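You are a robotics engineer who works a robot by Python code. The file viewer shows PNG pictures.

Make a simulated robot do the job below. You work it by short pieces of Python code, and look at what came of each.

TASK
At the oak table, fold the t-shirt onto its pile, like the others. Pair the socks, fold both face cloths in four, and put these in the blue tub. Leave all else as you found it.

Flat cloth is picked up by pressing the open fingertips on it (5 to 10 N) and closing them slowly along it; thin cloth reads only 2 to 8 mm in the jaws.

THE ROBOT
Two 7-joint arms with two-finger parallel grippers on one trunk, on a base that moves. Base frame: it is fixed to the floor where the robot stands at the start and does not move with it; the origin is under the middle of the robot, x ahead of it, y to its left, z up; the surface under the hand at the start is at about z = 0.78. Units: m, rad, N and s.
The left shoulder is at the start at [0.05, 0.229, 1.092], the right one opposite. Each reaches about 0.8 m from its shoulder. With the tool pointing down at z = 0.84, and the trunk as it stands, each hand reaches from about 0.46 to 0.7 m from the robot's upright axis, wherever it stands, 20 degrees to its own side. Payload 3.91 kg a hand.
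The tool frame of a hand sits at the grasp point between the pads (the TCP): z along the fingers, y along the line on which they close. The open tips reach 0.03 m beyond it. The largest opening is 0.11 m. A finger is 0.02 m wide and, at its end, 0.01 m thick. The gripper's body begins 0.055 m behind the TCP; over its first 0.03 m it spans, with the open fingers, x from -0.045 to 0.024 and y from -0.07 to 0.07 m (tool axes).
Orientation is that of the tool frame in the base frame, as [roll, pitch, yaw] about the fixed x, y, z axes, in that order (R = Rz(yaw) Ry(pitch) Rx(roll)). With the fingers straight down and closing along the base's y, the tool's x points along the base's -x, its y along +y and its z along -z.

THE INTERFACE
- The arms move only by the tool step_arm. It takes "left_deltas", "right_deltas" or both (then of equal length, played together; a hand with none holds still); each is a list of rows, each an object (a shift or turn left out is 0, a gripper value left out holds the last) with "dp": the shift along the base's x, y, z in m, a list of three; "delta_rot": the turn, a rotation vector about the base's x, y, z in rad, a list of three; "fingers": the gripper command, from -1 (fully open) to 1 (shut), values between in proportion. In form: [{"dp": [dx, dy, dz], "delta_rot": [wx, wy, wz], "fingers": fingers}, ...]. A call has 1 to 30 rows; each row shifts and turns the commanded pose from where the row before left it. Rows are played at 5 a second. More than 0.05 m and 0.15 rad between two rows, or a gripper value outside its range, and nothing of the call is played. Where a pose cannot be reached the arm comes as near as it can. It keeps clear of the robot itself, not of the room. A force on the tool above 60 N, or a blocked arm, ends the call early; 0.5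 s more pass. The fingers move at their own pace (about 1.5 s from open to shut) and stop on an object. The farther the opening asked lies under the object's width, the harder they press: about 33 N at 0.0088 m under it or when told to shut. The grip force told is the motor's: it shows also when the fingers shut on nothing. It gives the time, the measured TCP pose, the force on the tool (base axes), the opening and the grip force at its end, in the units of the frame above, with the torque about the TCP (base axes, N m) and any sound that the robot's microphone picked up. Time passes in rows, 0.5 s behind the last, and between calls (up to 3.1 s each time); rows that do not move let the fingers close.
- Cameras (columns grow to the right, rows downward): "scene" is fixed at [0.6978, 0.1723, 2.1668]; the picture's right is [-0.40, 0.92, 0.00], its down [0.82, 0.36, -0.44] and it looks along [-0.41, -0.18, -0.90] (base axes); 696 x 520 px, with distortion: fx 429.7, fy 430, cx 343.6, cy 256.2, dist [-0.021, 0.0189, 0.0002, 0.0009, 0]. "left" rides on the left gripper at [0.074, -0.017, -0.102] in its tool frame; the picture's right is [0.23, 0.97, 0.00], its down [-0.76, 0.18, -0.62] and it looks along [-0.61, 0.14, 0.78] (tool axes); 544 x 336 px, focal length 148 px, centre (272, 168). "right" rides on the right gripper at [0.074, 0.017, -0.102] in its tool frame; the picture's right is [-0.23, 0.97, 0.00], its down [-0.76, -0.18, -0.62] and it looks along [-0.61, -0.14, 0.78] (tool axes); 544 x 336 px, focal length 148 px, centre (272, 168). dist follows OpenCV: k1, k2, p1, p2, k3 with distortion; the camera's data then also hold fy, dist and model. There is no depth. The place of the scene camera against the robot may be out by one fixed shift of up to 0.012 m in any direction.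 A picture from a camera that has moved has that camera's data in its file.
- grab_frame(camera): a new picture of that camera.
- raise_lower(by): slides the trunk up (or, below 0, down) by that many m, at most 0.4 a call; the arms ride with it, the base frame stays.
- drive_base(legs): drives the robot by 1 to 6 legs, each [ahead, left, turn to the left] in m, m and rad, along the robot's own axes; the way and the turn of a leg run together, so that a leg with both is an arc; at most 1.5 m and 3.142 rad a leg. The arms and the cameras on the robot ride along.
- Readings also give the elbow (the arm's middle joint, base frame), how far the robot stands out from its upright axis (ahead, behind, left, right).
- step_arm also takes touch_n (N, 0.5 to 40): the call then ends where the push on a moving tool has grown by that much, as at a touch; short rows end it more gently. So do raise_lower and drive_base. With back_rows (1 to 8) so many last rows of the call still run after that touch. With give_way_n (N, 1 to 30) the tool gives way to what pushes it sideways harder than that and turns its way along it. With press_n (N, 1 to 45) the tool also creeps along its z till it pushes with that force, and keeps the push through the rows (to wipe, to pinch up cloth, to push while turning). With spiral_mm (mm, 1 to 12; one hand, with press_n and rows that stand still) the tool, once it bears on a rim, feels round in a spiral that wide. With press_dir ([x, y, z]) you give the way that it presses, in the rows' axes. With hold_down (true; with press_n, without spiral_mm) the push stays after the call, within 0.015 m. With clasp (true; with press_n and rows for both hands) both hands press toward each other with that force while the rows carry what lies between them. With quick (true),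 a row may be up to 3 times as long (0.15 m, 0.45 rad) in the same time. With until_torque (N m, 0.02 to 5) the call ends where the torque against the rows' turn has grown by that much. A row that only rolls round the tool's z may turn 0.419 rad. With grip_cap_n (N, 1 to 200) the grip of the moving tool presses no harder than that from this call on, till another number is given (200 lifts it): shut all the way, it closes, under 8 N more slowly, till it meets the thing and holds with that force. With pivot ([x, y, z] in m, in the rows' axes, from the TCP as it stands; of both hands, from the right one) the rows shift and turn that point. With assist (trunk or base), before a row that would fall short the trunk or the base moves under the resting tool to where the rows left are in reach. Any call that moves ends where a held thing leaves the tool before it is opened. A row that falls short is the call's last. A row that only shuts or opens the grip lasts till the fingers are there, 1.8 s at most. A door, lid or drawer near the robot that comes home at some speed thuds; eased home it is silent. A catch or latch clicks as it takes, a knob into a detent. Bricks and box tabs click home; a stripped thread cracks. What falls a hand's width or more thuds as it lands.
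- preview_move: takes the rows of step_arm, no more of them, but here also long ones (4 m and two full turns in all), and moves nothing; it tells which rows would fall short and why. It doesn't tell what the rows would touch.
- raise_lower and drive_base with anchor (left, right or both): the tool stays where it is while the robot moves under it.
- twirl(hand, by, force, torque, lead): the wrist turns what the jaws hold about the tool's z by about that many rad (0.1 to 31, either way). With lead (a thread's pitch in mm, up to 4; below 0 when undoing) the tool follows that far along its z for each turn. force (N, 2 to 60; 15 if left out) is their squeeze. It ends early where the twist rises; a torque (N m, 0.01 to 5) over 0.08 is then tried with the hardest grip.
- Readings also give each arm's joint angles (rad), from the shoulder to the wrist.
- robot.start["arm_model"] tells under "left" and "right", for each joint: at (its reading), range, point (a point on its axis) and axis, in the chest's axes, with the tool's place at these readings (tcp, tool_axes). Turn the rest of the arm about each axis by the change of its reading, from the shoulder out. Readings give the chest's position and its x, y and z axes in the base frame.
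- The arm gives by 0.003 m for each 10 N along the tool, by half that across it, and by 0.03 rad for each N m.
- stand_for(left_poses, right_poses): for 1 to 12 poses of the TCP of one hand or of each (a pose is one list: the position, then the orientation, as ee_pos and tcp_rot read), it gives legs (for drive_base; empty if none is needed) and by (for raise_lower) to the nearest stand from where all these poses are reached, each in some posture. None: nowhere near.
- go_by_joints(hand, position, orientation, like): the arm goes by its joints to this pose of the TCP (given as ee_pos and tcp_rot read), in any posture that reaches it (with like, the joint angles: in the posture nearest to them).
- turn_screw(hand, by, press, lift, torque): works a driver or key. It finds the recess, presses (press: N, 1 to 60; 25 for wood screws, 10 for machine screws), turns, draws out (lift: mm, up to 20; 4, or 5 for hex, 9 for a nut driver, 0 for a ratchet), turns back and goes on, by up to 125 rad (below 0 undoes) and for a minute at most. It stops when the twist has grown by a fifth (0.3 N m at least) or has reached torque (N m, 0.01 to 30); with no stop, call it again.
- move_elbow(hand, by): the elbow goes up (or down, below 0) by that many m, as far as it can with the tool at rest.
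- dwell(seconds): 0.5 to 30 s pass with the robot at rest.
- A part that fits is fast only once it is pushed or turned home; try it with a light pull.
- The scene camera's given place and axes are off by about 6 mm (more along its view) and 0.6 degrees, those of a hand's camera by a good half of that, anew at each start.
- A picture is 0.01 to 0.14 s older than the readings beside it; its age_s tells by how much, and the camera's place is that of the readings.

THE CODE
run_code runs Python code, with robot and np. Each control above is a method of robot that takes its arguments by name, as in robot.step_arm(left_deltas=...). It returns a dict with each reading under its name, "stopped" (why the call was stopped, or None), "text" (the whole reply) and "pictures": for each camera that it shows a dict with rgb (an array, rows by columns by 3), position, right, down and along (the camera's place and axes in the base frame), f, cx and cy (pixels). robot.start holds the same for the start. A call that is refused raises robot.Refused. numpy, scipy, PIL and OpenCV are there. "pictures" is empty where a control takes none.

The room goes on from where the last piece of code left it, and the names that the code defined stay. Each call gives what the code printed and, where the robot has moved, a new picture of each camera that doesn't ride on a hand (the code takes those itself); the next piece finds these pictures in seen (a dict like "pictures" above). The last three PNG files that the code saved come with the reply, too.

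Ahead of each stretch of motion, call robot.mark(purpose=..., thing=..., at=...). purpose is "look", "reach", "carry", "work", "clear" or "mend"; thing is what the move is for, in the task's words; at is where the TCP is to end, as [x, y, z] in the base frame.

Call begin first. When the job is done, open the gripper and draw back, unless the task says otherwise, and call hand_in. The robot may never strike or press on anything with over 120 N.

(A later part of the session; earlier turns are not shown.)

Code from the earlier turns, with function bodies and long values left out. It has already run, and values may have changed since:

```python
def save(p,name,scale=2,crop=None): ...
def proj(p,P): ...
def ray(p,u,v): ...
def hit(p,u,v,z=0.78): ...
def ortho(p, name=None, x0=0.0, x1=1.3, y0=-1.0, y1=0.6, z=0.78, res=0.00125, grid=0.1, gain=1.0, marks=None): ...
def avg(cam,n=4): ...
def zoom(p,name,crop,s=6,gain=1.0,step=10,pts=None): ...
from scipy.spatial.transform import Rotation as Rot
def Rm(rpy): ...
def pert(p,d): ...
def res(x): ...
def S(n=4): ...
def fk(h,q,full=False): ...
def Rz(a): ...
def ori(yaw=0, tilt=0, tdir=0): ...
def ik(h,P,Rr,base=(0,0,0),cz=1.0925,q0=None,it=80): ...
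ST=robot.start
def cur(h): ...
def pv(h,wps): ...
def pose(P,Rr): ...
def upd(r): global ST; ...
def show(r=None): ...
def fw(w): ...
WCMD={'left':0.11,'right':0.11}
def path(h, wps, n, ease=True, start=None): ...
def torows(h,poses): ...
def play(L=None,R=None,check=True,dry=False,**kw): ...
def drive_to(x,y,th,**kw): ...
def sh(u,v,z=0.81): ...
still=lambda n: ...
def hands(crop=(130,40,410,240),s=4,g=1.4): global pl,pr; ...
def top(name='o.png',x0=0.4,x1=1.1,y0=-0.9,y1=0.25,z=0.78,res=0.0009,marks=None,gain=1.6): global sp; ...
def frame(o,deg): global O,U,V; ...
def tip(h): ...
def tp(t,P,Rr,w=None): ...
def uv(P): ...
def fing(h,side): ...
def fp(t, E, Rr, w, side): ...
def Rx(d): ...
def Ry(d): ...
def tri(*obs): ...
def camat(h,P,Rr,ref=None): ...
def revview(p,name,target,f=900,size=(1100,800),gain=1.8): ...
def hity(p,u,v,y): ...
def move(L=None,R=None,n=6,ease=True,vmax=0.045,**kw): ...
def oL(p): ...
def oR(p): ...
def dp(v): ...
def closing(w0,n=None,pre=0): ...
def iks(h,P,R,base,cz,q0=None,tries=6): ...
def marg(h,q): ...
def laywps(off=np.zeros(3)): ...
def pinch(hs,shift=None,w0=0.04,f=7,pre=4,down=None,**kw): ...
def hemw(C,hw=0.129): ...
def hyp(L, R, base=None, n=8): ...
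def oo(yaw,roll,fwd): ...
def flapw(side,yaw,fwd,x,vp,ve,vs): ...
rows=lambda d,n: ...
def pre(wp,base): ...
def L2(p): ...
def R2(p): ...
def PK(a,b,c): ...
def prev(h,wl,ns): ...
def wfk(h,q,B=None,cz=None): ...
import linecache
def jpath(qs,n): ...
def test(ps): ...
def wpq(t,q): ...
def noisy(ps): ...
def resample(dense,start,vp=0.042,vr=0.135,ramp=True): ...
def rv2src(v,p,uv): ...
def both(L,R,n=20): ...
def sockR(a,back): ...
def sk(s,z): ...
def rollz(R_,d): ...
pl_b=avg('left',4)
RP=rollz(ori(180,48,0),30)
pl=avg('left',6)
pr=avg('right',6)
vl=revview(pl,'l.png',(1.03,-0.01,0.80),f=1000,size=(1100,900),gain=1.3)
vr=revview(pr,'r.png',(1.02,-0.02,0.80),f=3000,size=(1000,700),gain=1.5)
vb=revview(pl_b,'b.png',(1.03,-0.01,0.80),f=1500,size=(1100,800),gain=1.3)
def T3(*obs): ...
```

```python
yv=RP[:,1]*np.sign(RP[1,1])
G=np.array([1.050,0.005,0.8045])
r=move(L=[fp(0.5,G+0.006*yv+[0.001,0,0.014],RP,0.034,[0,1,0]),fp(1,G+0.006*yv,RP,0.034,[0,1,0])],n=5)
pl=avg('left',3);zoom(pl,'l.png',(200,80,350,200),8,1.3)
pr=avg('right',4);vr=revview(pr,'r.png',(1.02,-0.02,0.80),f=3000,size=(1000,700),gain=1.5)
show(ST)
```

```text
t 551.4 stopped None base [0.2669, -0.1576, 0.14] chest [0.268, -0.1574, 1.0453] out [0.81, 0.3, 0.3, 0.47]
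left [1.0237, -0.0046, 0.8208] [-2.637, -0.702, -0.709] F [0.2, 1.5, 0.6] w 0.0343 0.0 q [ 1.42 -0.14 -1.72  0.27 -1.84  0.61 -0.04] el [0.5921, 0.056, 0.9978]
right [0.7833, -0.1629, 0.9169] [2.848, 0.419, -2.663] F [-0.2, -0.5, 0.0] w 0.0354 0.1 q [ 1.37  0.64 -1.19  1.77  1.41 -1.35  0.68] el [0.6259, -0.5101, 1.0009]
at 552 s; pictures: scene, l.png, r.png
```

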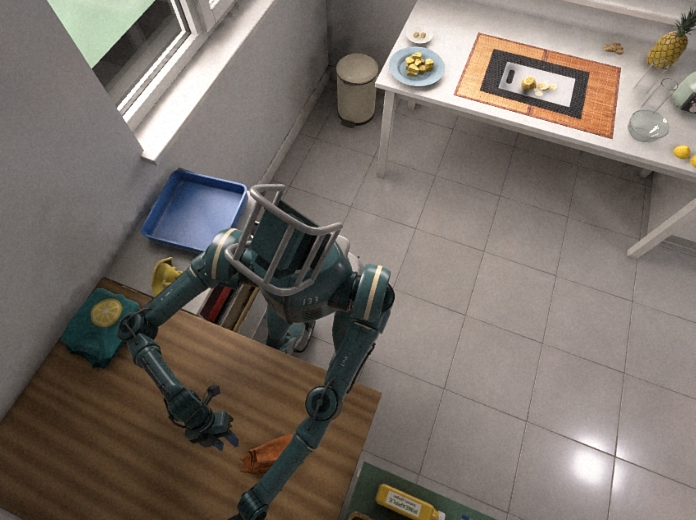

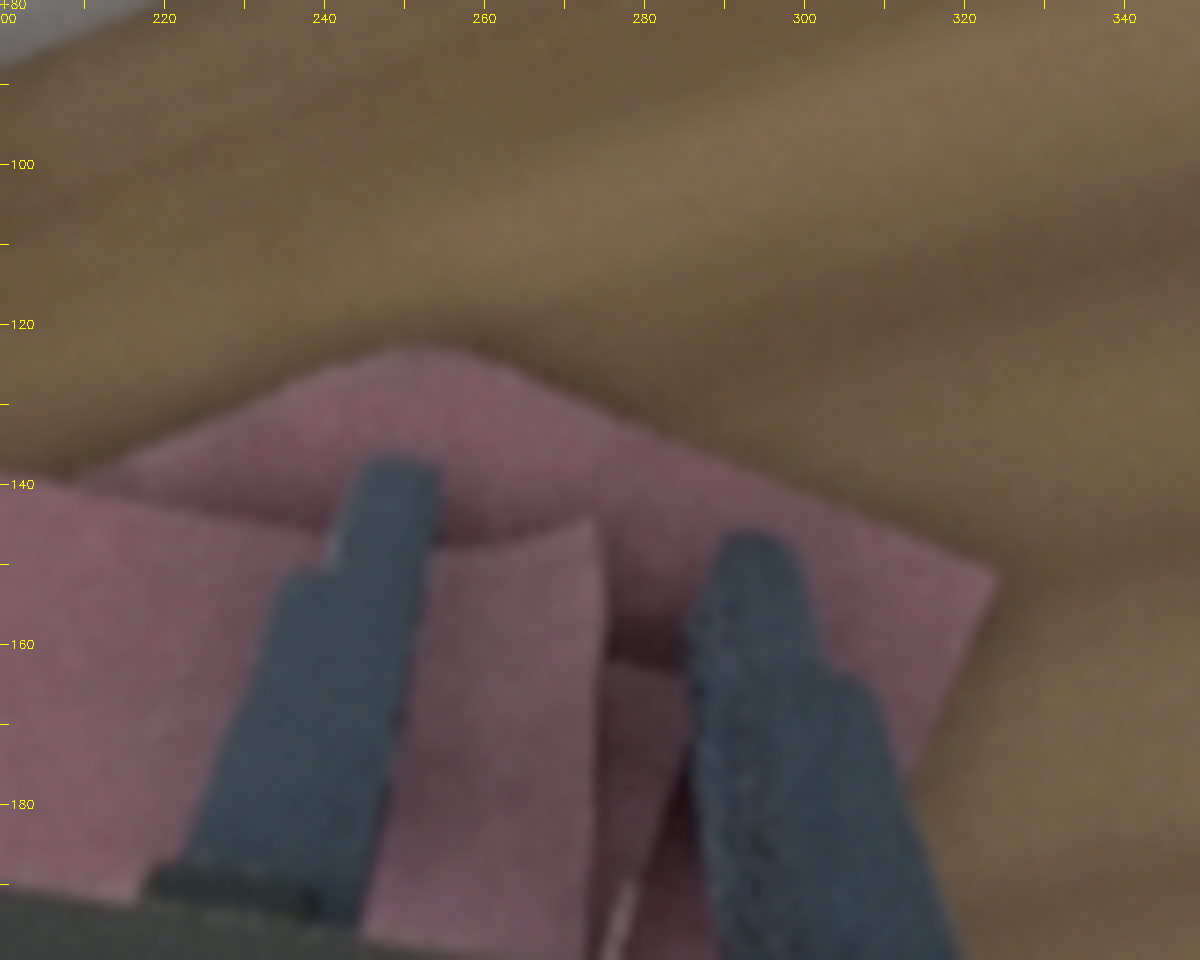

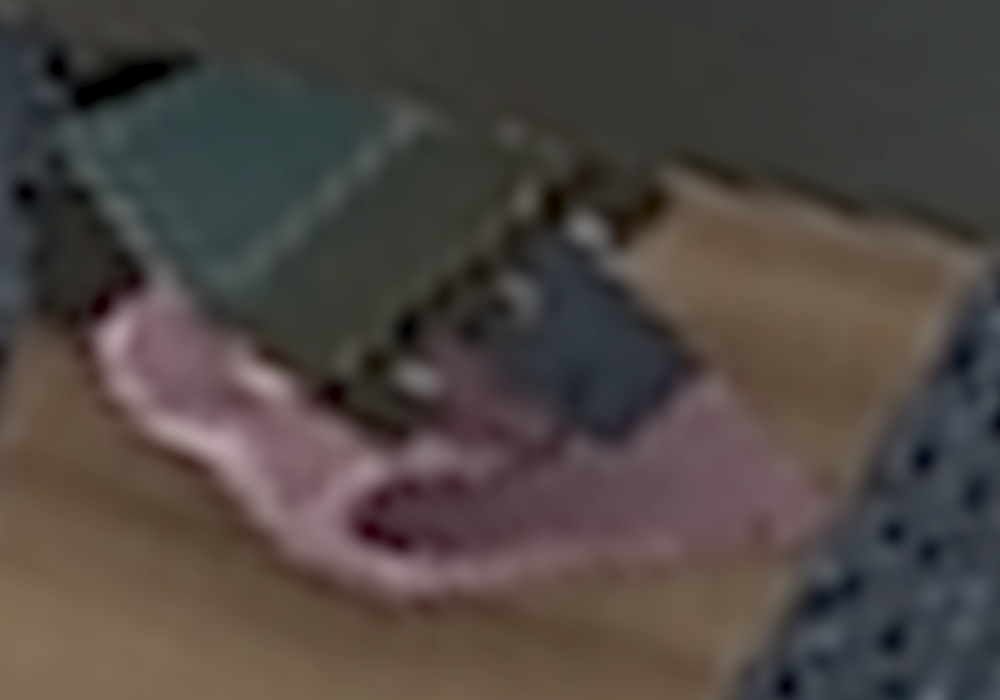

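```python
rw=closing(0.034,n=5)
for row in rw[:5]: row['dp']=[float(v) for v in yv*0.015/5]
r=upd(robot.step_arm(left_deltas=rw));WCMD['left']=0
show(ST)
robot.mark(purpose='carry',thing='pink face cloth',at=[0.97,0.02,0.89])
r=move(L=[tp(1,tip('left')+[-0.045,0.008,0.06],rollz(ori(180,45,0),20))],n=4)
show(ST)
pl=avg('left',3);zoom(pl,'l.png',(150,60,400,220),5,1.3)
pr=avg('right',4);vr=revview(pr,'r.png',(1.02,-0.02,0.80),f=2000,size=(1000,700),gain=1.5)
```

```text
t 553.2 stopped None base [0.2669, -0.1576, 0.14] chest [0.268, -0.1573, 1.0455] out [0.81, 0.3, 0.3, 0.47]
left [1.0274, 0.0085, 0.8253] [-2.639, -0.703, -0.705] F [0.2, 1.5, 0.0] w 0.0027 33.4 q [ 1.43 -0.15 -1.73  0.19 -1.74  0.6  -0.14] el [0.5919, 0.051, 0.9989]
right [0.7834, -0.1629, 0.9169] [2.848, 0.419, -2.663] F [-0.1, -0.4, 0.2] w 0.0354 0.1 q [ 1.37  0.64 -1.19  1.77  1.41 -1.35  0.68] el [0.6259, -0.5101, 1.0009]
t 554.6 stopped None base [0.2669, -0.1576, 0.14] chest [0.2681, -0.1574, 1.0455] out [0.76, 0.3, 0.34, 0.47]
left [0.9846, 0.0168, 0.8873] [-2.799, -0.724, -0.487] F [0.6, 1.6, -0.1] w 0.0027 32.7 q [ 1.64  0.18 -1.83  0.89 -1.91  0.8   0.46] el [0.5859, 0.1549, 1.061]
right [0.7834, -0.163, 0.9167] [2.848, 0.419, -2.663] F [0.1, -0.6, 0.1] w 0.0354 0.1 q [ 1.37  0.64 -1.19  1.77  1.41 -1.35  0.68] el [0.6259, -0.5101, 1.0009]
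at 555 s; pictures: scene, l.png, r.png
```

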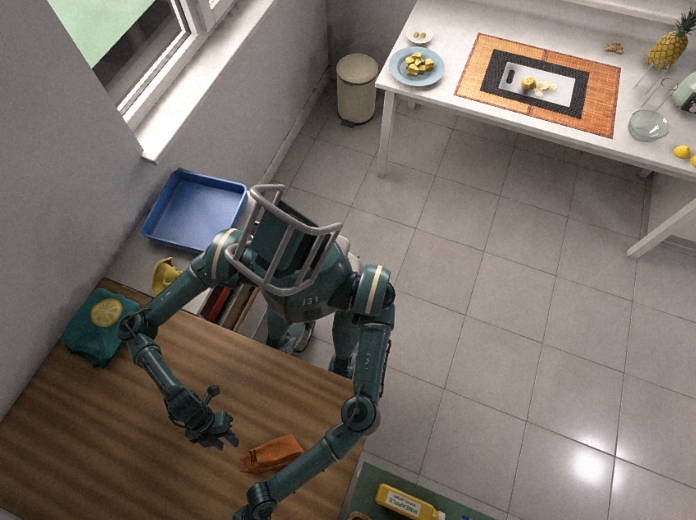

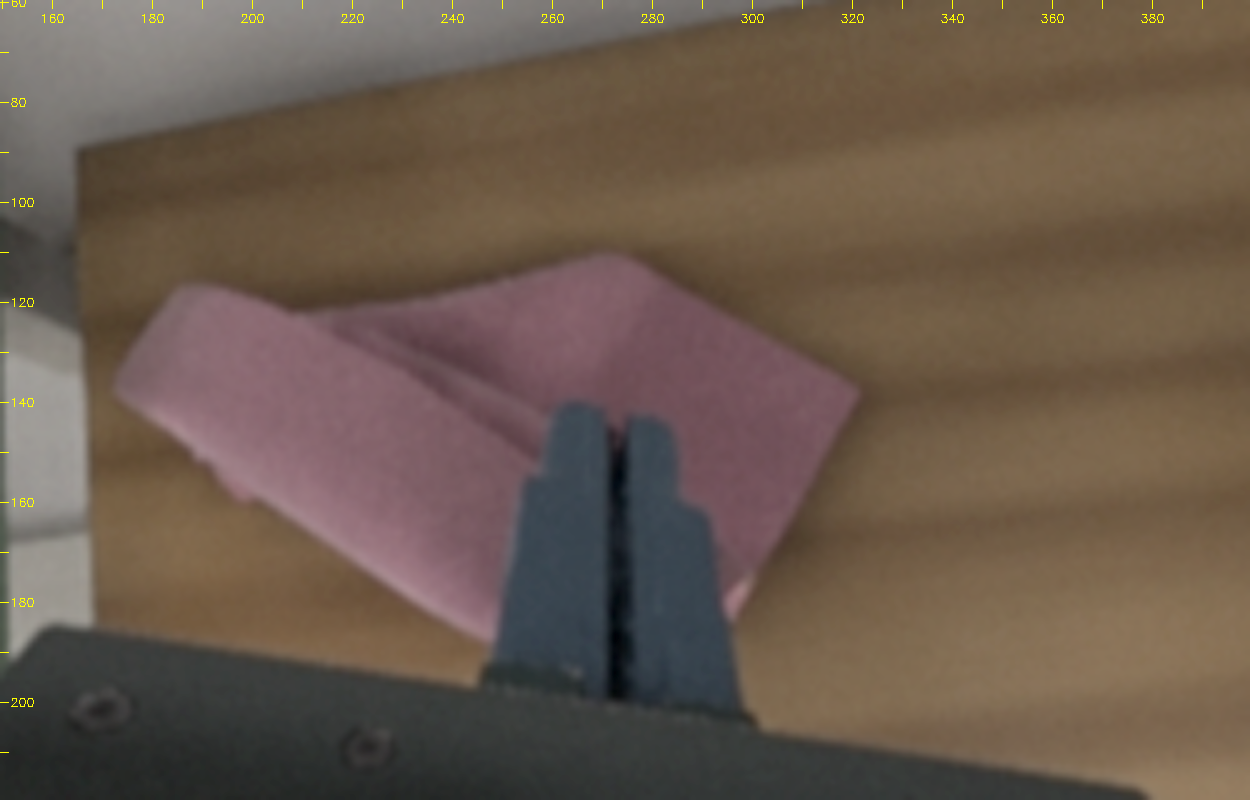

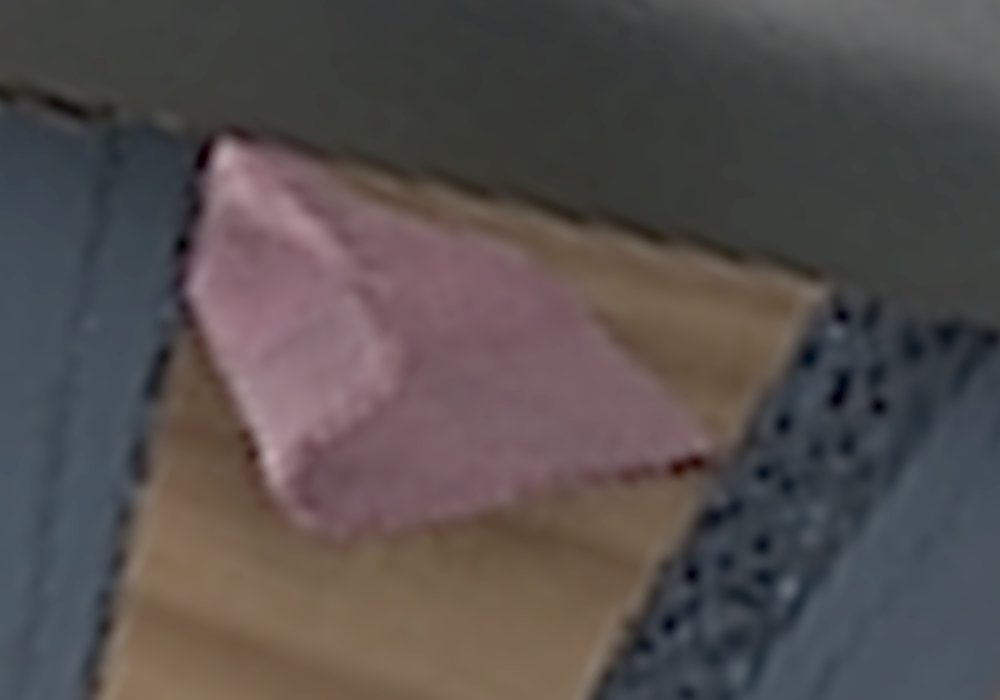

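```python
robot.mark(purpose='reach',thing='pink face cloth',at=[1.0,-0.055,0.84])
RC=ori(22,47,22);dC=np.array([-np.sin(np.radians(22)),np.cos(np.radians(22)),0])
Lw=[tp(0.6,(0.955,0.085,0.885),ori(185,38,10)),tp(1,(0.95,0.095,0.885),ori(190,36,10))]
Rw=[tp(0.5,(0.92,-0.13,0.86),ori(28,40,35),0.034),tp(1,(1.022,-0.048,0.815),RC,0.034)]
r=move(L=Lw,R=Rw,n=9)
show(ST)
pl=avg('left',3);pr=avg('right',4)
zoom(pr,'r.png',(150,60,400,220),5,1.3)
ortho(pl,'l.png',x0=0.9,x1=1.15,y0=-0.12,y1=0.2,z=0.785,res=0.0003,grid=0.02,gain=1.4)
```

```text
t 556.8 stopped None base [0.2669, -0.1576, 0.14] chest [0.2678, -0.1573, 1.0464] out [0.77, 0.3, 0.4, 0.3]
left [0.9331, 0.0917, 0.9091] [3.138, -0.625, 0.176] F [0.2, 1.2, 0.1] w 0.0026 32.9 q [ 1.71  0.4  -1.78  1.12 -1.86  1.05  0.89] el [0.5599, 0.2168, 1.084]
right [1.0018, -0.056, 0.8359] [3.141, 0.818, -2.759] F [-0.1, -0.7, 0.5] w 0.0354 0.1 q [ 1.35 -0.05 -1.32  0.59  0.85 -0.79  0.55] el [0.643, -0.301, 0.984]
at 557 s; pictures: scene, r.png, l.png
```

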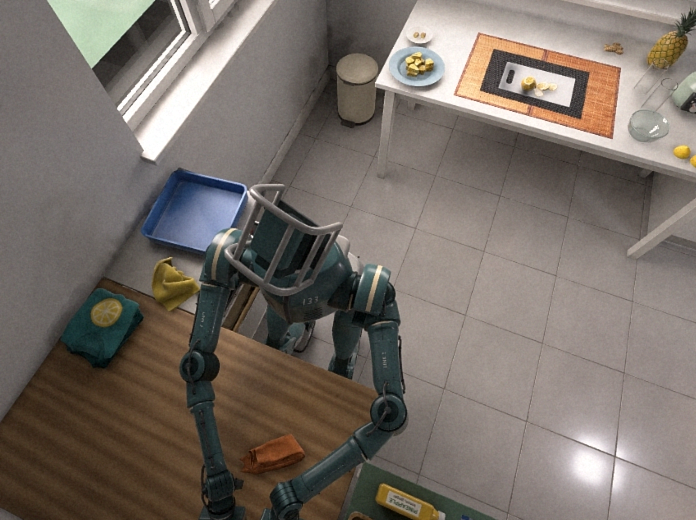

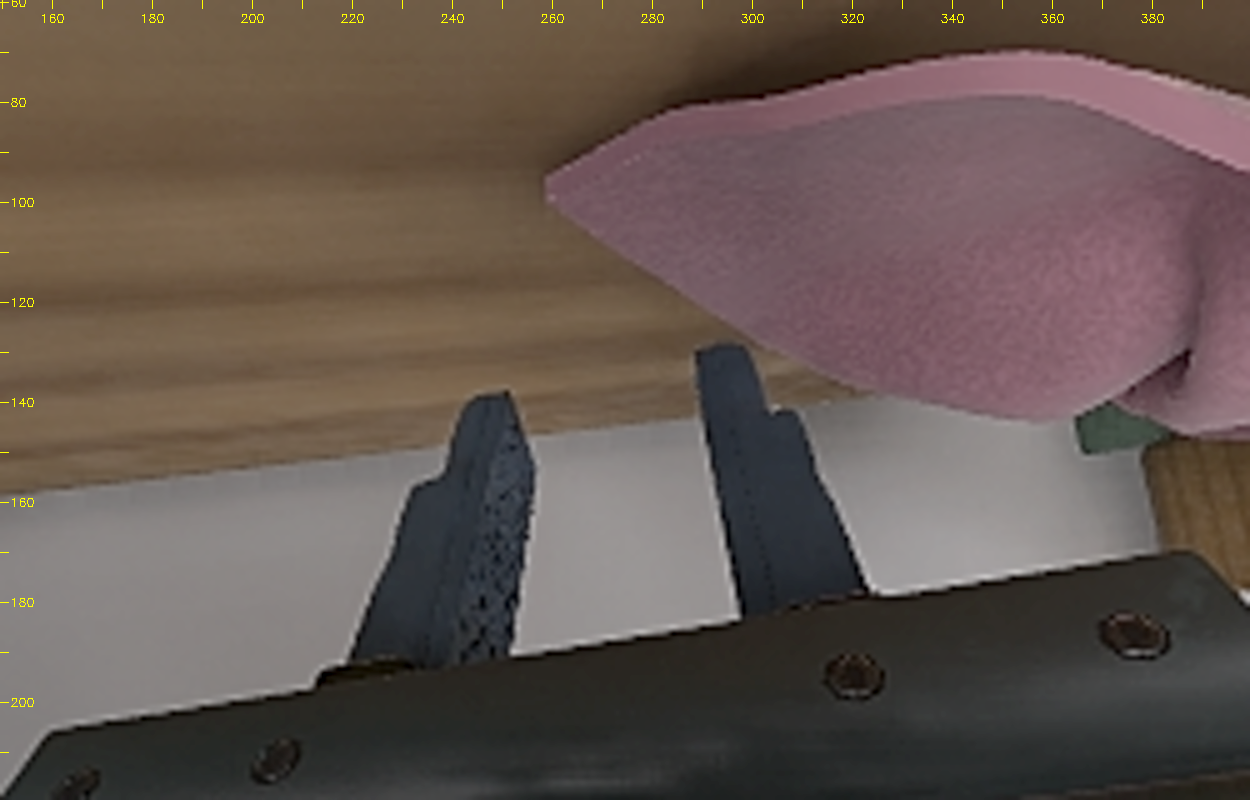

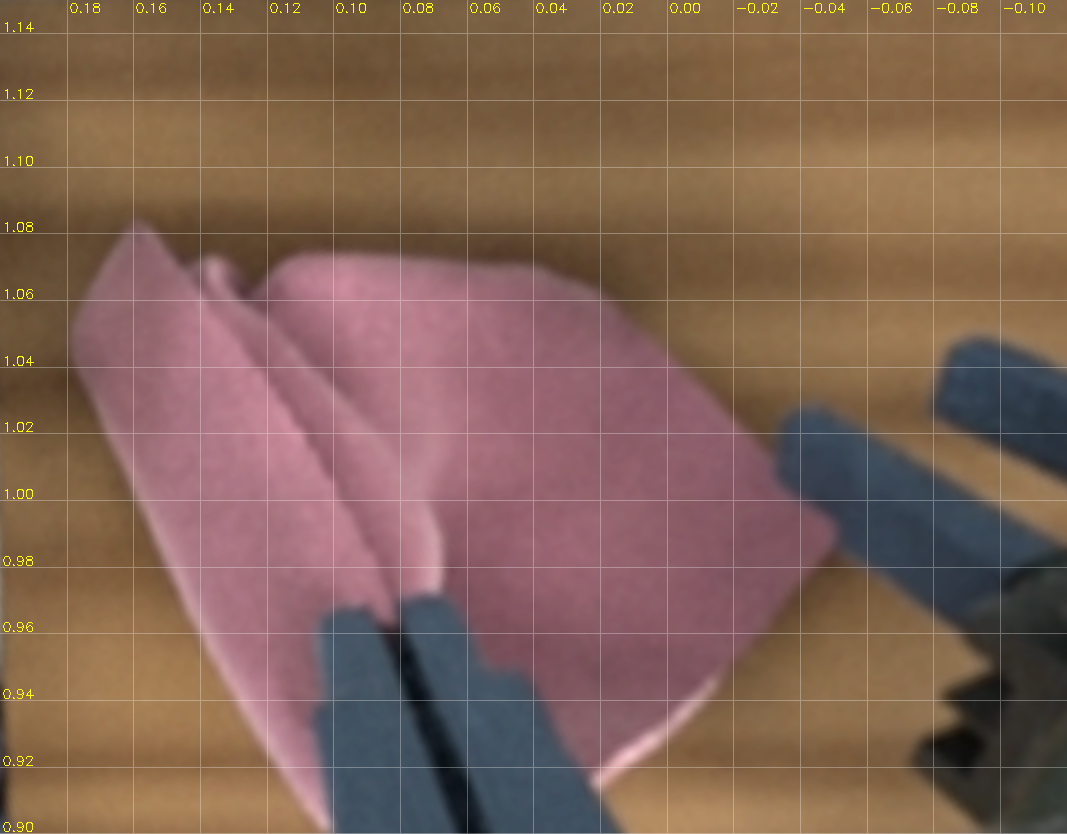

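```python
c_l=proj(pl,[(0.99,-0.051,0.785)])[0]
C1,_=tri((pl,tuple(c_l)),(pr,(259,97)));print(C1,_)
print(hit(pr,259,99,0.786),hit(pr,259,94,0.781))
RC=ori(12,45,12);dC=np.array([-np.sin(np.radians(12)),np.cos(np.radians(12)),0]);fC=np.array([dC[1],-dC[0],0])
c=np.array([0.991,-0.051,0]);tgt=c+0.012*dC+0.005*fC;tgt[2]=0.7925
r=move(R=[tp(0.55,tgt+[0.002,0,0.014],RC,0.036),tp(1,tgt,RC,0.036)],n=5)
pr=avg('right',2);zoom(pr,'r.png',(180,80,380,200),6,1.3)
r=pinch(['right'],shift=dC*0.016,w0=0.036,f=7,pre=3,press_dir=[0,0,-1])
show(ST);print(tip('right'))
pr=avg('right',2);zoom(pr,'r2.png',(180,80,380,200),6,1.3)
pl=avg('left',2);ortho(pl,'l.png',x0=0.9,x1=1.15,y0=-0.12,y1=0.2,z=0.785,res=0.0003,grid=0.02,gain=1.4)
```

```text
[ 0.9933 -0.0578  0.7786] [0.0027, 0.0027]
[ 0.98783009 -0.06152278  0.786     ] [ 0.98904015 -0.06054861  0.781     ]
t 560.5 stopped None base [0.2669, -0.1576, 0.14] chest [0.2675, -0.1575, 1.0464] out [0.74, 0.3, 0.4, 0.3]
left [0.9329, 0.0915, 0.9093] [3.138, -0.626, 0.175] F [0.2, 1.3, 0.0] w 0.0026 33.2 q [ 1.71  0.4  -1.78  1.12 -1.86  1.05  0.89] el [0.5599, 0.2168, 1.084]
right [0.9687, -0.0272, 0.811] [-3.135, 0.796, -2.927] F [-0.2, -1.1, 6.6] w 0.0061 6.9 q [ 1.32 -0.15 -1.38  0.61  0.64 -0.92  0.9 ] el [0.632, -0.273, 0.974]
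[ 0.98968687 -0.02282836  0.79001334]
at 561 s; pictures: scene, r.png, r2.png, l.png
```

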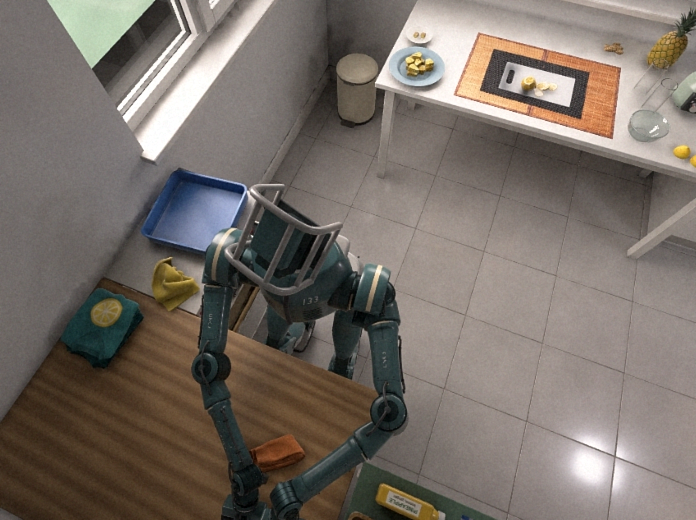

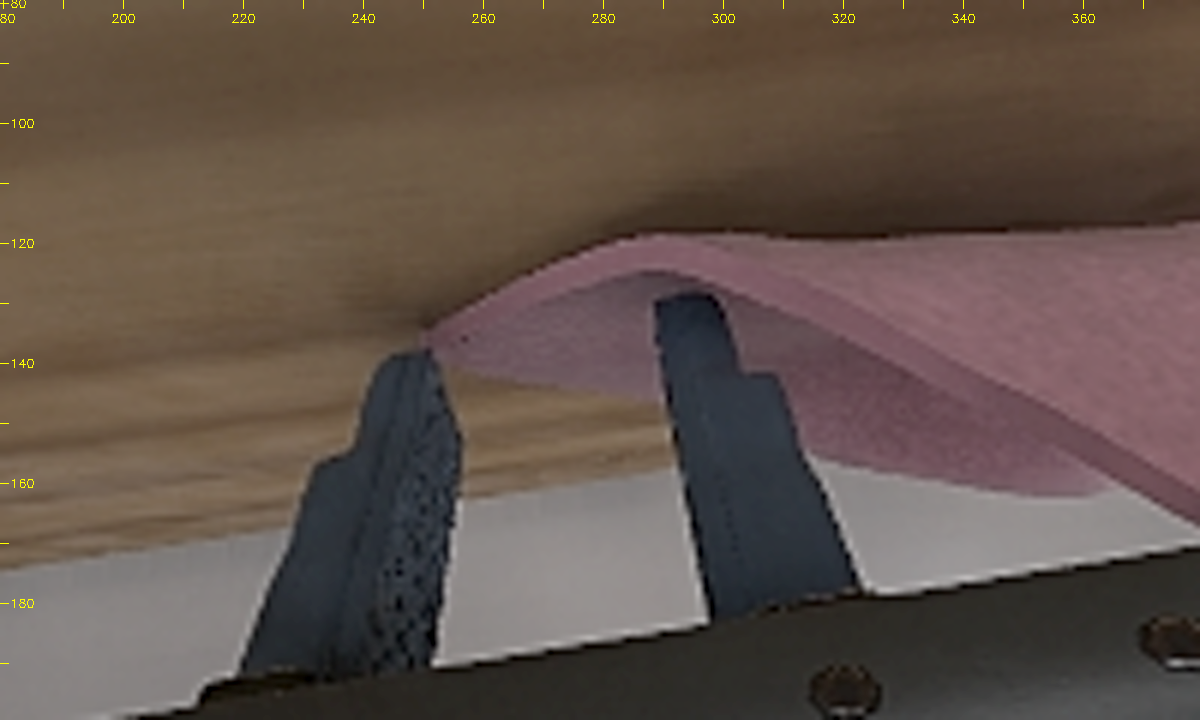

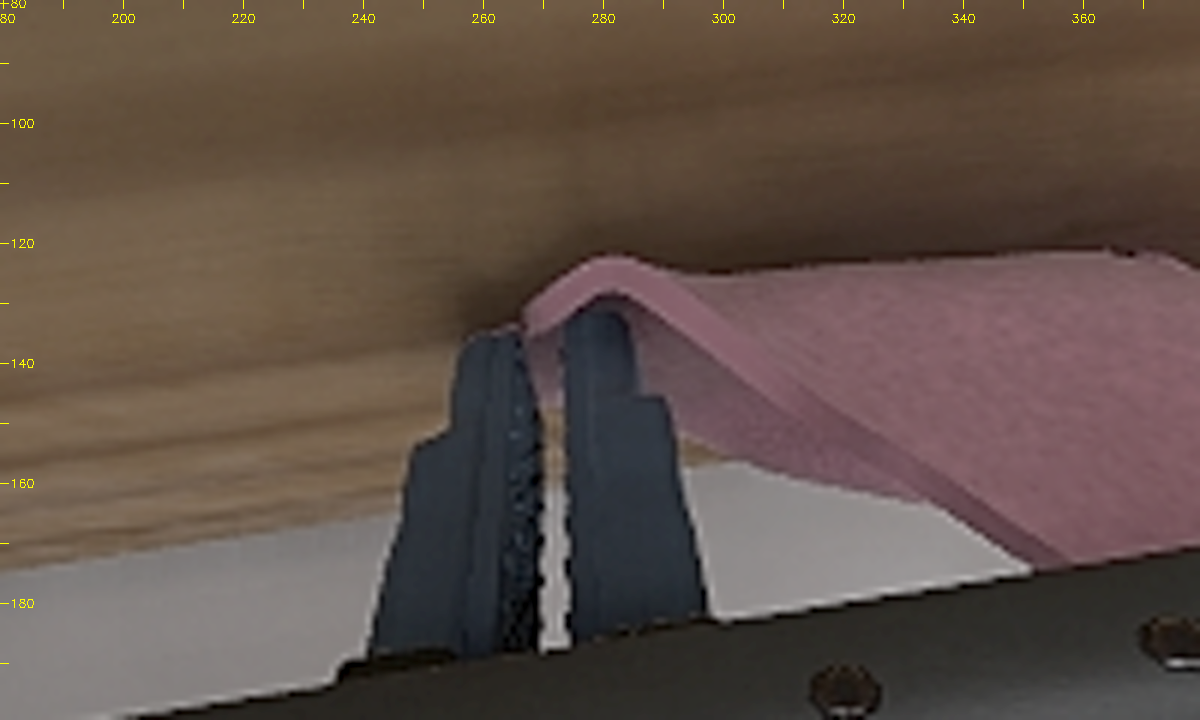

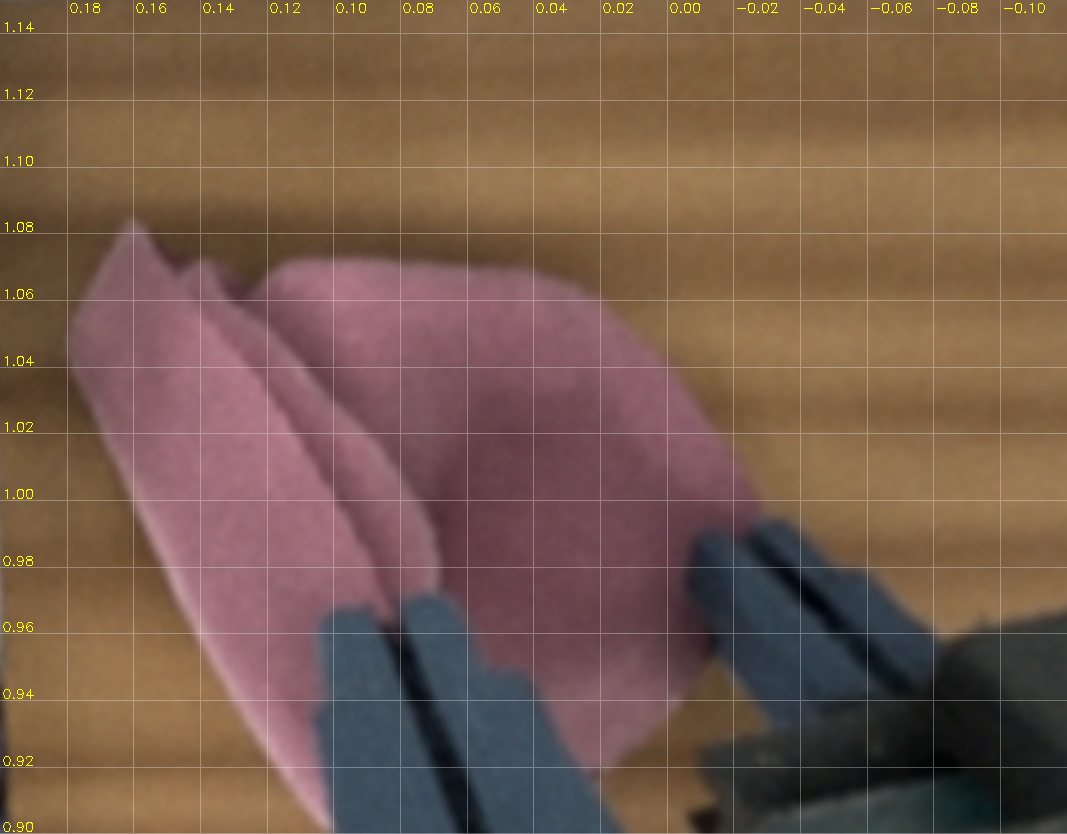

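```python
r=robot.grab_frame(camera='right');print({k:v for k,v in r.items() if k not in('pictures','text')}); print(r['text'][:600])
pr=avg('right',4);zoom(pr,'r2.png',(230,105,320,175),12,1.3)
```

```text
{'stopped': None, 'taken': ''}
taken
at 561 s; pictures: r2.png
```

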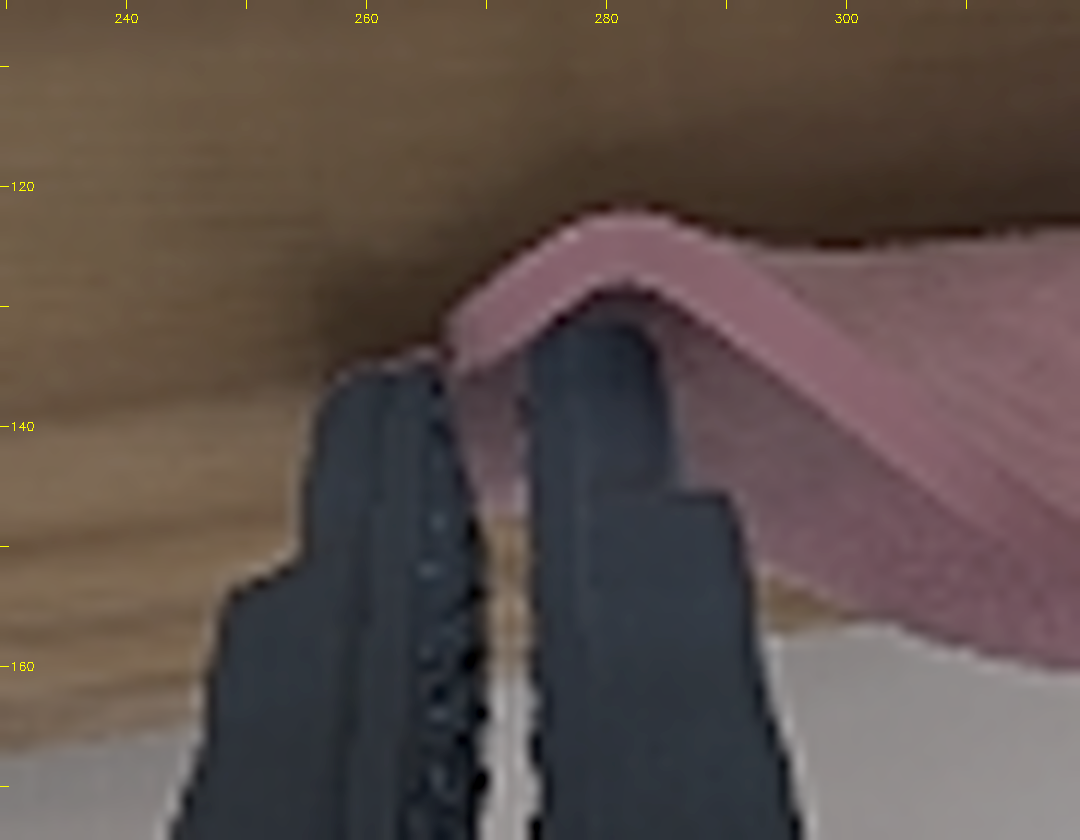

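```python
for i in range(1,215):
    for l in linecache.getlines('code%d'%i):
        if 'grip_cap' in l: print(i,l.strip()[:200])
print(ST['text'][:1800])
```

```text
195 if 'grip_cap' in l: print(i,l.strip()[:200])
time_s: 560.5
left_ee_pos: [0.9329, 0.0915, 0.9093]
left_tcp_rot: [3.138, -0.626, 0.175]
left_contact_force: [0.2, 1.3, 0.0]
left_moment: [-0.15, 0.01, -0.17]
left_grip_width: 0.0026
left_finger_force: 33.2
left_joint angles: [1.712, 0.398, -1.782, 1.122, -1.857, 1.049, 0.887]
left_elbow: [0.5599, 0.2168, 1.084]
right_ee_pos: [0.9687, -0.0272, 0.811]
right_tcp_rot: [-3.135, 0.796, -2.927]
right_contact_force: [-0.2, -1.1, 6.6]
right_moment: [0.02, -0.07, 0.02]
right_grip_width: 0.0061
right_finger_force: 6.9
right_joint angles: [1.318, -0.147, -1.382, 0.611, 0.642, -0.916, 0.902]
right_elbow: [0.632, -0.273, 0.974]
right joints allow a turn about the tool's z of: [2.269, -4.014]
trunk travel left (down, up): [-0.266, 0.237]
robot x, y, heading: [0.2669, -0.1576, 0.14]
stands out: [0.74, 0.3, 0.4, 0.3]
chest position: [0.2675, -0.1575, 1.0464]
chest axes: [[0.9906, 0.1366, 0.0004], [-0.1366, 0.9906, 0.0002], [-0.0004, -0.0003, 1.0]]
at 561 s; pictures: none, as the robot has not moved
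```

```python
robot.mark(purpose='carry',thing='pink face cloth',at=[0.90,-0.06,1.02])
Lw=[tp(0.4,(0.945,0.09,0.93),ori(205,38,0)),tp(1,(0.915,0.045,1.0),ori(230,40,-10))]
Rw=[tp(0.4,(0.975,-0.07,0.87),ori(0,45,8)),tp(1,(0.925,-0.16,1.0),ori(-20,42,10))]
r=move(L=Lw,R=Rw,n=9)
show(ST)
pl=avg('left',2);pr=avg('right',2)
zoom(pl,'l.png',(100,0,544,260),3,1.3);zoom(pr,'r.png',(100,0,544,260),3,1.3)
```

```text
t 562.8 stopped None base [0.2669, -0.1576, 0.14] chest [0.2677, -0.1574, 1.0453] out [0.68, 0.3, 0.42, 0.39]
left [0.8959, 0.0482, 1.0234] [2.513, -0.33, 0.981] F [0.2, 0.4, -0.3] w 0.0026 33.4 q [ 1.83  0.51 -1.58  1.33 -1.75  1.14  1.63] el [0.5369, 0.2451, 1.116]
right [0.9046, -0.1633, 1.0187] [2.726, 0.609, 2.665] F [-0.2, 0.7, 0.3] w 0.0053 3.5 q [ 1.5   0.35 -1.08  1.43  0.84 -1.57  1.37] el [0.6551, -0.4272, 1.0332]
at 564 s; pictures: scene, l.png, r.png
```

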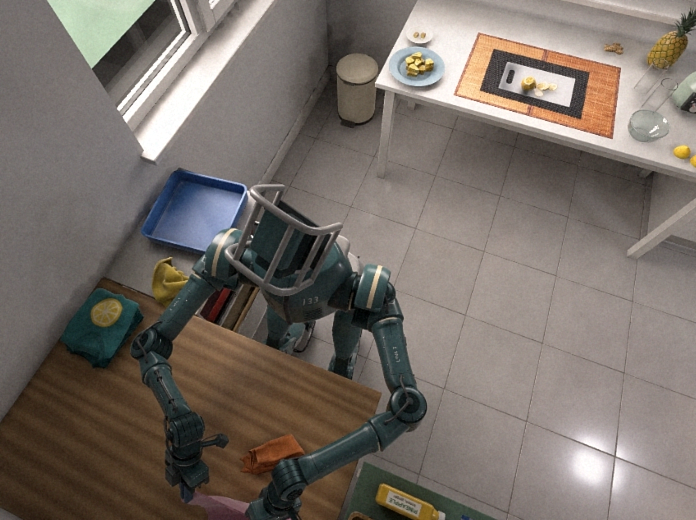

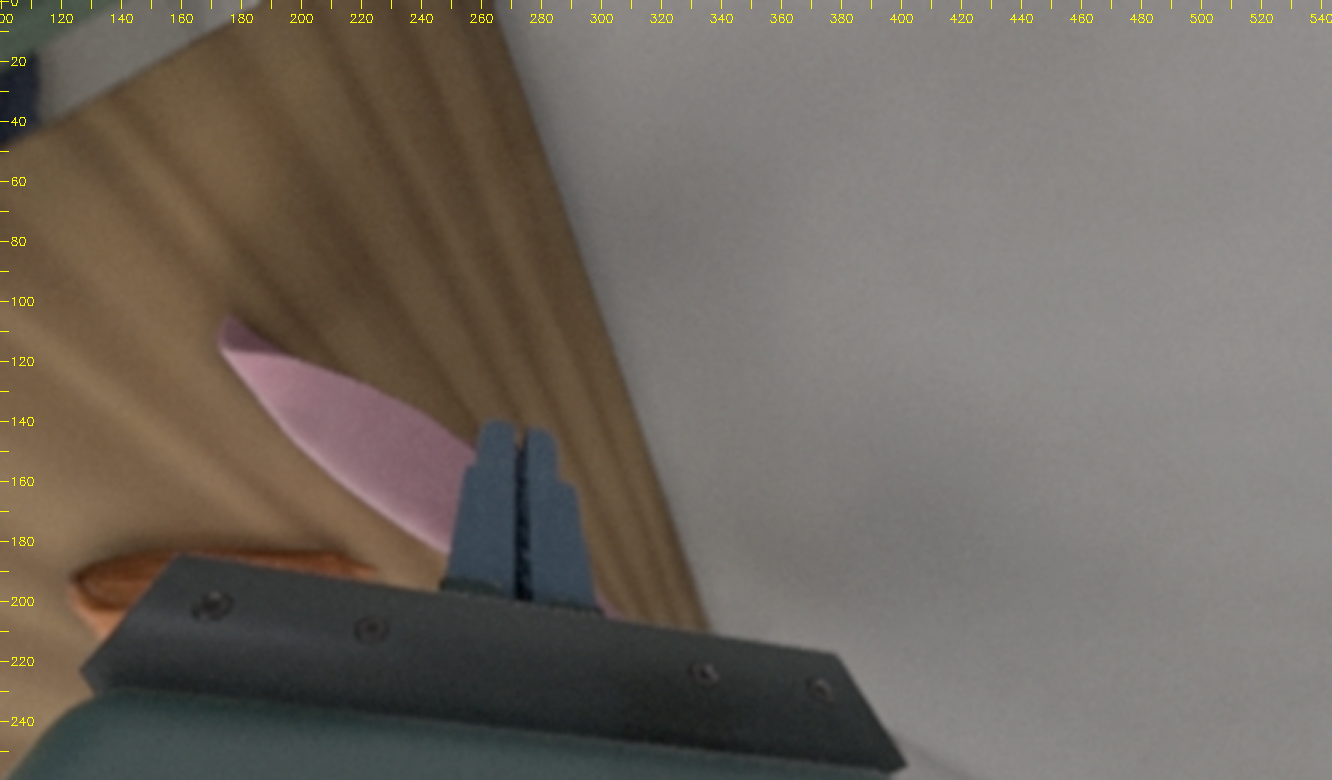

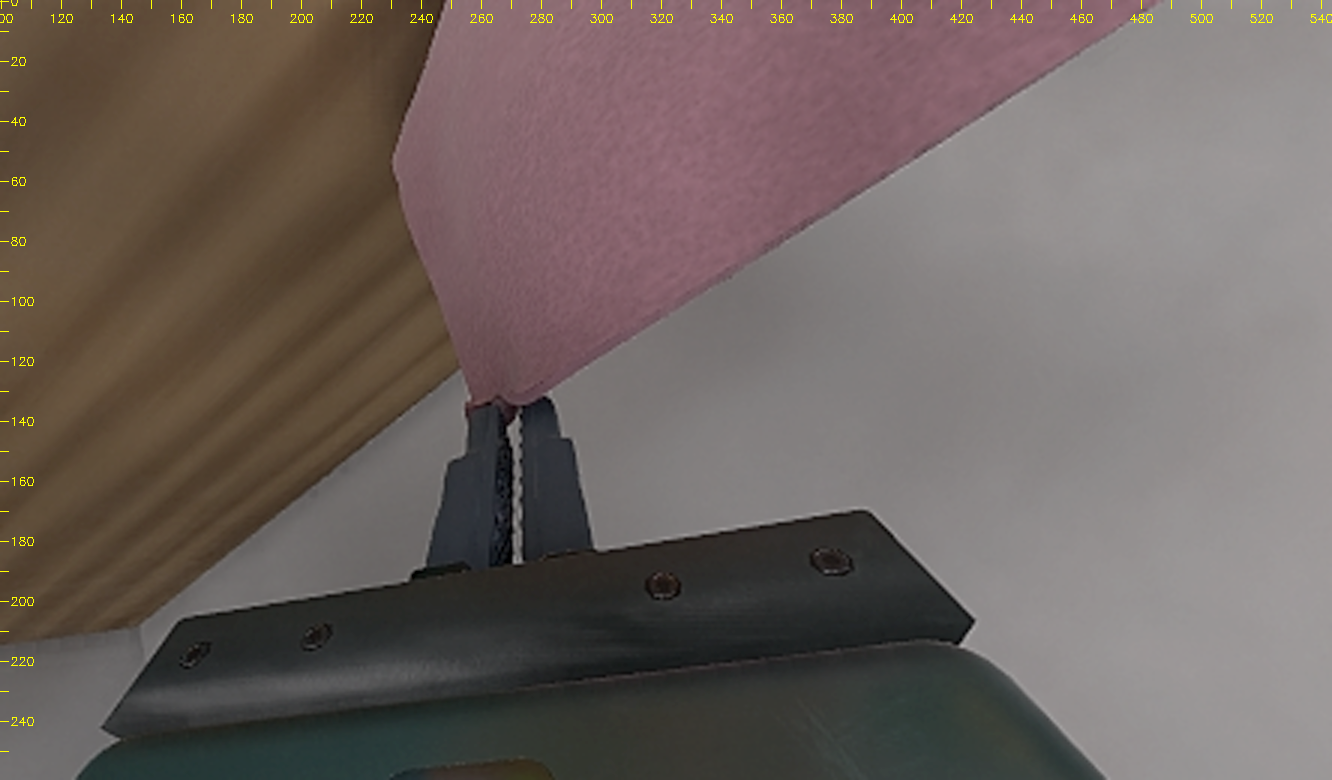

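```python
Lw=[tp(0.4,(0.90,-0.01,1.065),ori(235,40,-12)),tp(1,(0.83,-0.22,1.07),ori(245,38,-20))]
Rw=[tp(0.4,(0.905,-0.215,1.065),ori(-25,42,10)),tp(1,(0.83,-0.425,1.07),ori(-35,35,5))]
print(both(Lw,Rw,10))
r=move(L=Lw,R=Rw,n=10)
show(ST)
sp=S(4);zoom(sp,'s.png',(40,330,280,520),5,1.4)
pl=avg('left',2);pr=avg('right',2)
zoom(pl,'l.png',(0,0,544,260),2,1.3);zoom(pr,'r.png',(0,0,544,260),2,1.3)
```

```text
every row is in reach
t 566.7 stopped None base [0.2669, -0.1575, 0.14] chest [0.2679, -0.1574, 1.0452] out [0.56, 0.3, 0.3, 0.56]
left [0.8125, -0.2134, 1.0924] [2.477, -0.051, 1.155] F [0.1, -0.1, -0.4] w 0.0026 33.3 q [ 2.   -0.02 -1.49  1.22 -1.67  1.31  2.31] el [0.5681, 0.0871, 1.1738]
right [0.8131, -0.4258, 1.0947] [2.717, 0.45, 2.428] F [0.3, 1.2, 0.3] w 0.0031 32.8 q [ 1.53  1.01 -0.8   1.78  1.26 -1.83  1.34] el [0.558, -0.6069, 1.0509]
at 570 s; pictures: scene, s.png, l.png, r.png
```

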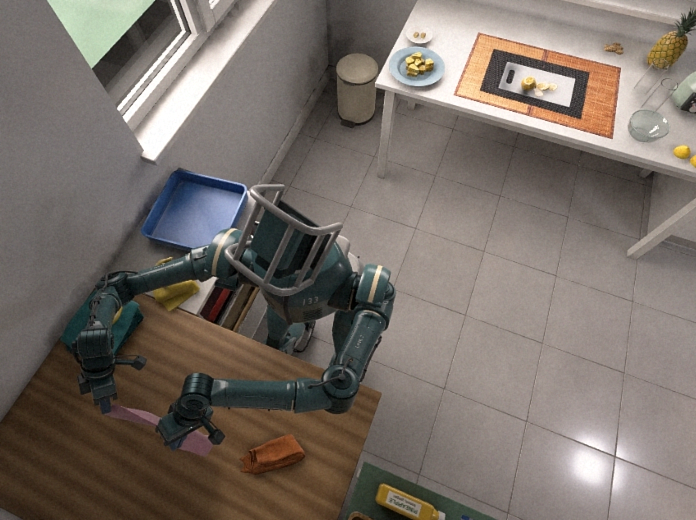

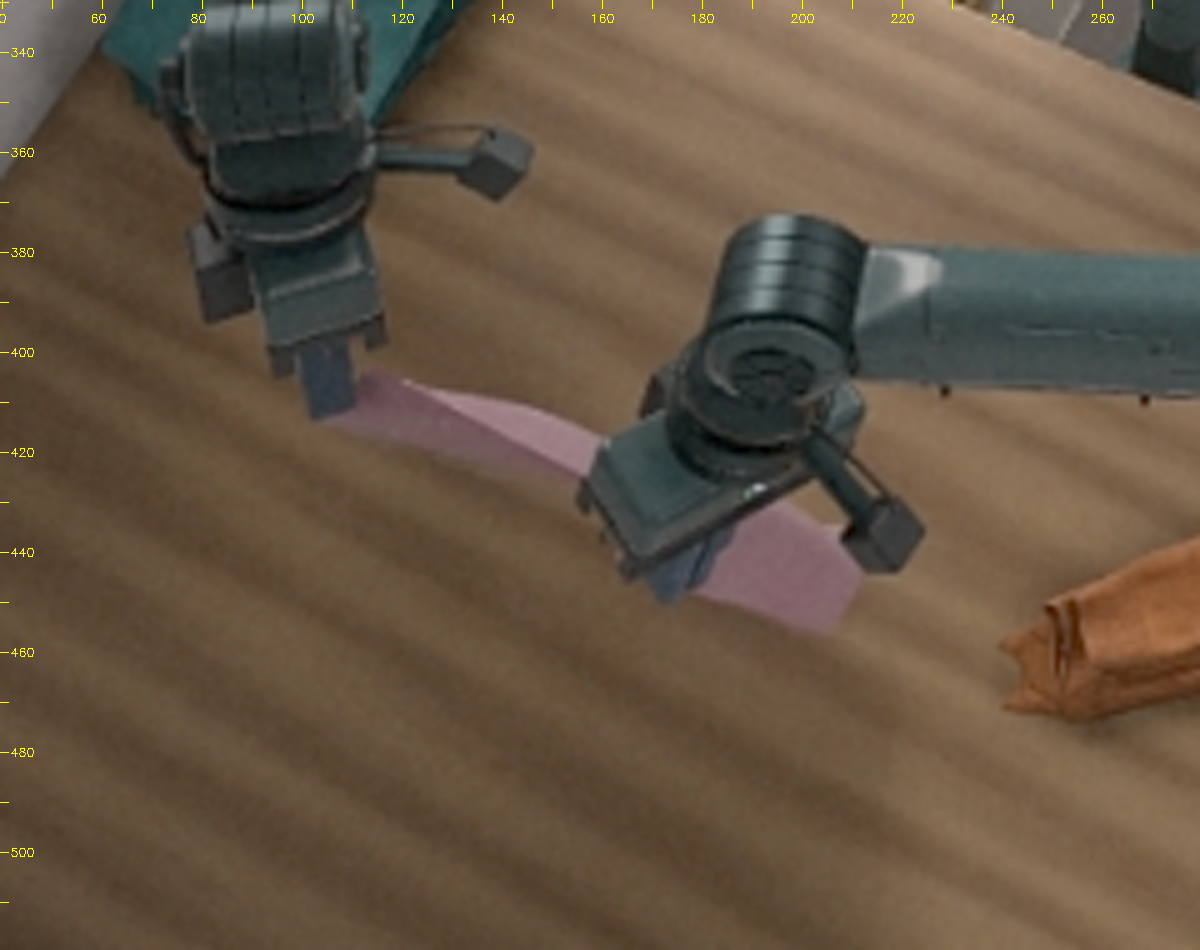

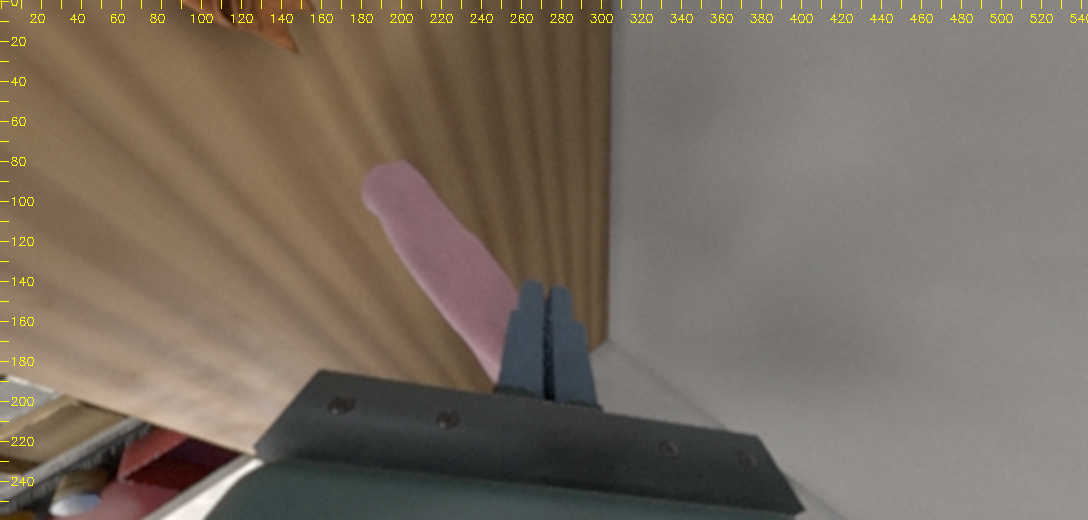

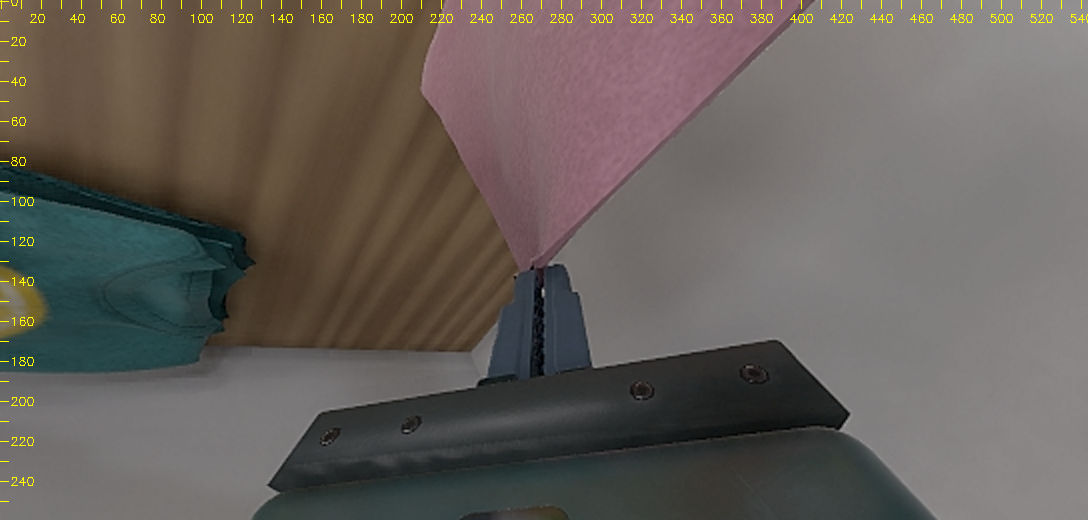

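```python
for a,b in (((202,80),(206,456)),((181,92),(212,443)),((238,120),(180,448))): print(tri((pl,a),(sp,b)))
print(tri((pr,(211,44)),(sp,(113,403.5))),tri((pr,(211,44)),(sp,(122,406))))
sp=S(8);zoom(sp,'s.png',(90,385,230,470),9,1.6)
pl=avg('left',4);zoom(pl,'l.png',(160,60,300,200),7,1.2)
pr=avg('right',4);zoom(pr,'r.png',(180,0,420,150),5,1.0)
print(pr['position'],pl['position'],tip('left'),tip('right'))
```

```text
(array([ 0.8395, -0.2032,  0.8532]), [0.0037, 0.0037])
(array([ 0.7784, -0.1291,  1.1205]), [0.0055, 0.0055])
(array([ 0.8387, -0.2382,  0.9686]), [0.0003, 0.0003])
(array([ 0.7896, -0.4106,  1.0249]), [0.0324, 0.0324]) (array([ 0.7963, -0.4117,  0.9853]), [0.0238, 0.0238])
[ 0.7127 -0.374   1.1529] [ 0.7699 -0.1187  1.1653] [ 0.82991193 -0.21977209  1.06881566] [ 0.83017855 -0.42423964  1.0700852 ]
at 570 s; pictures: s.png, l.png, r.png
```

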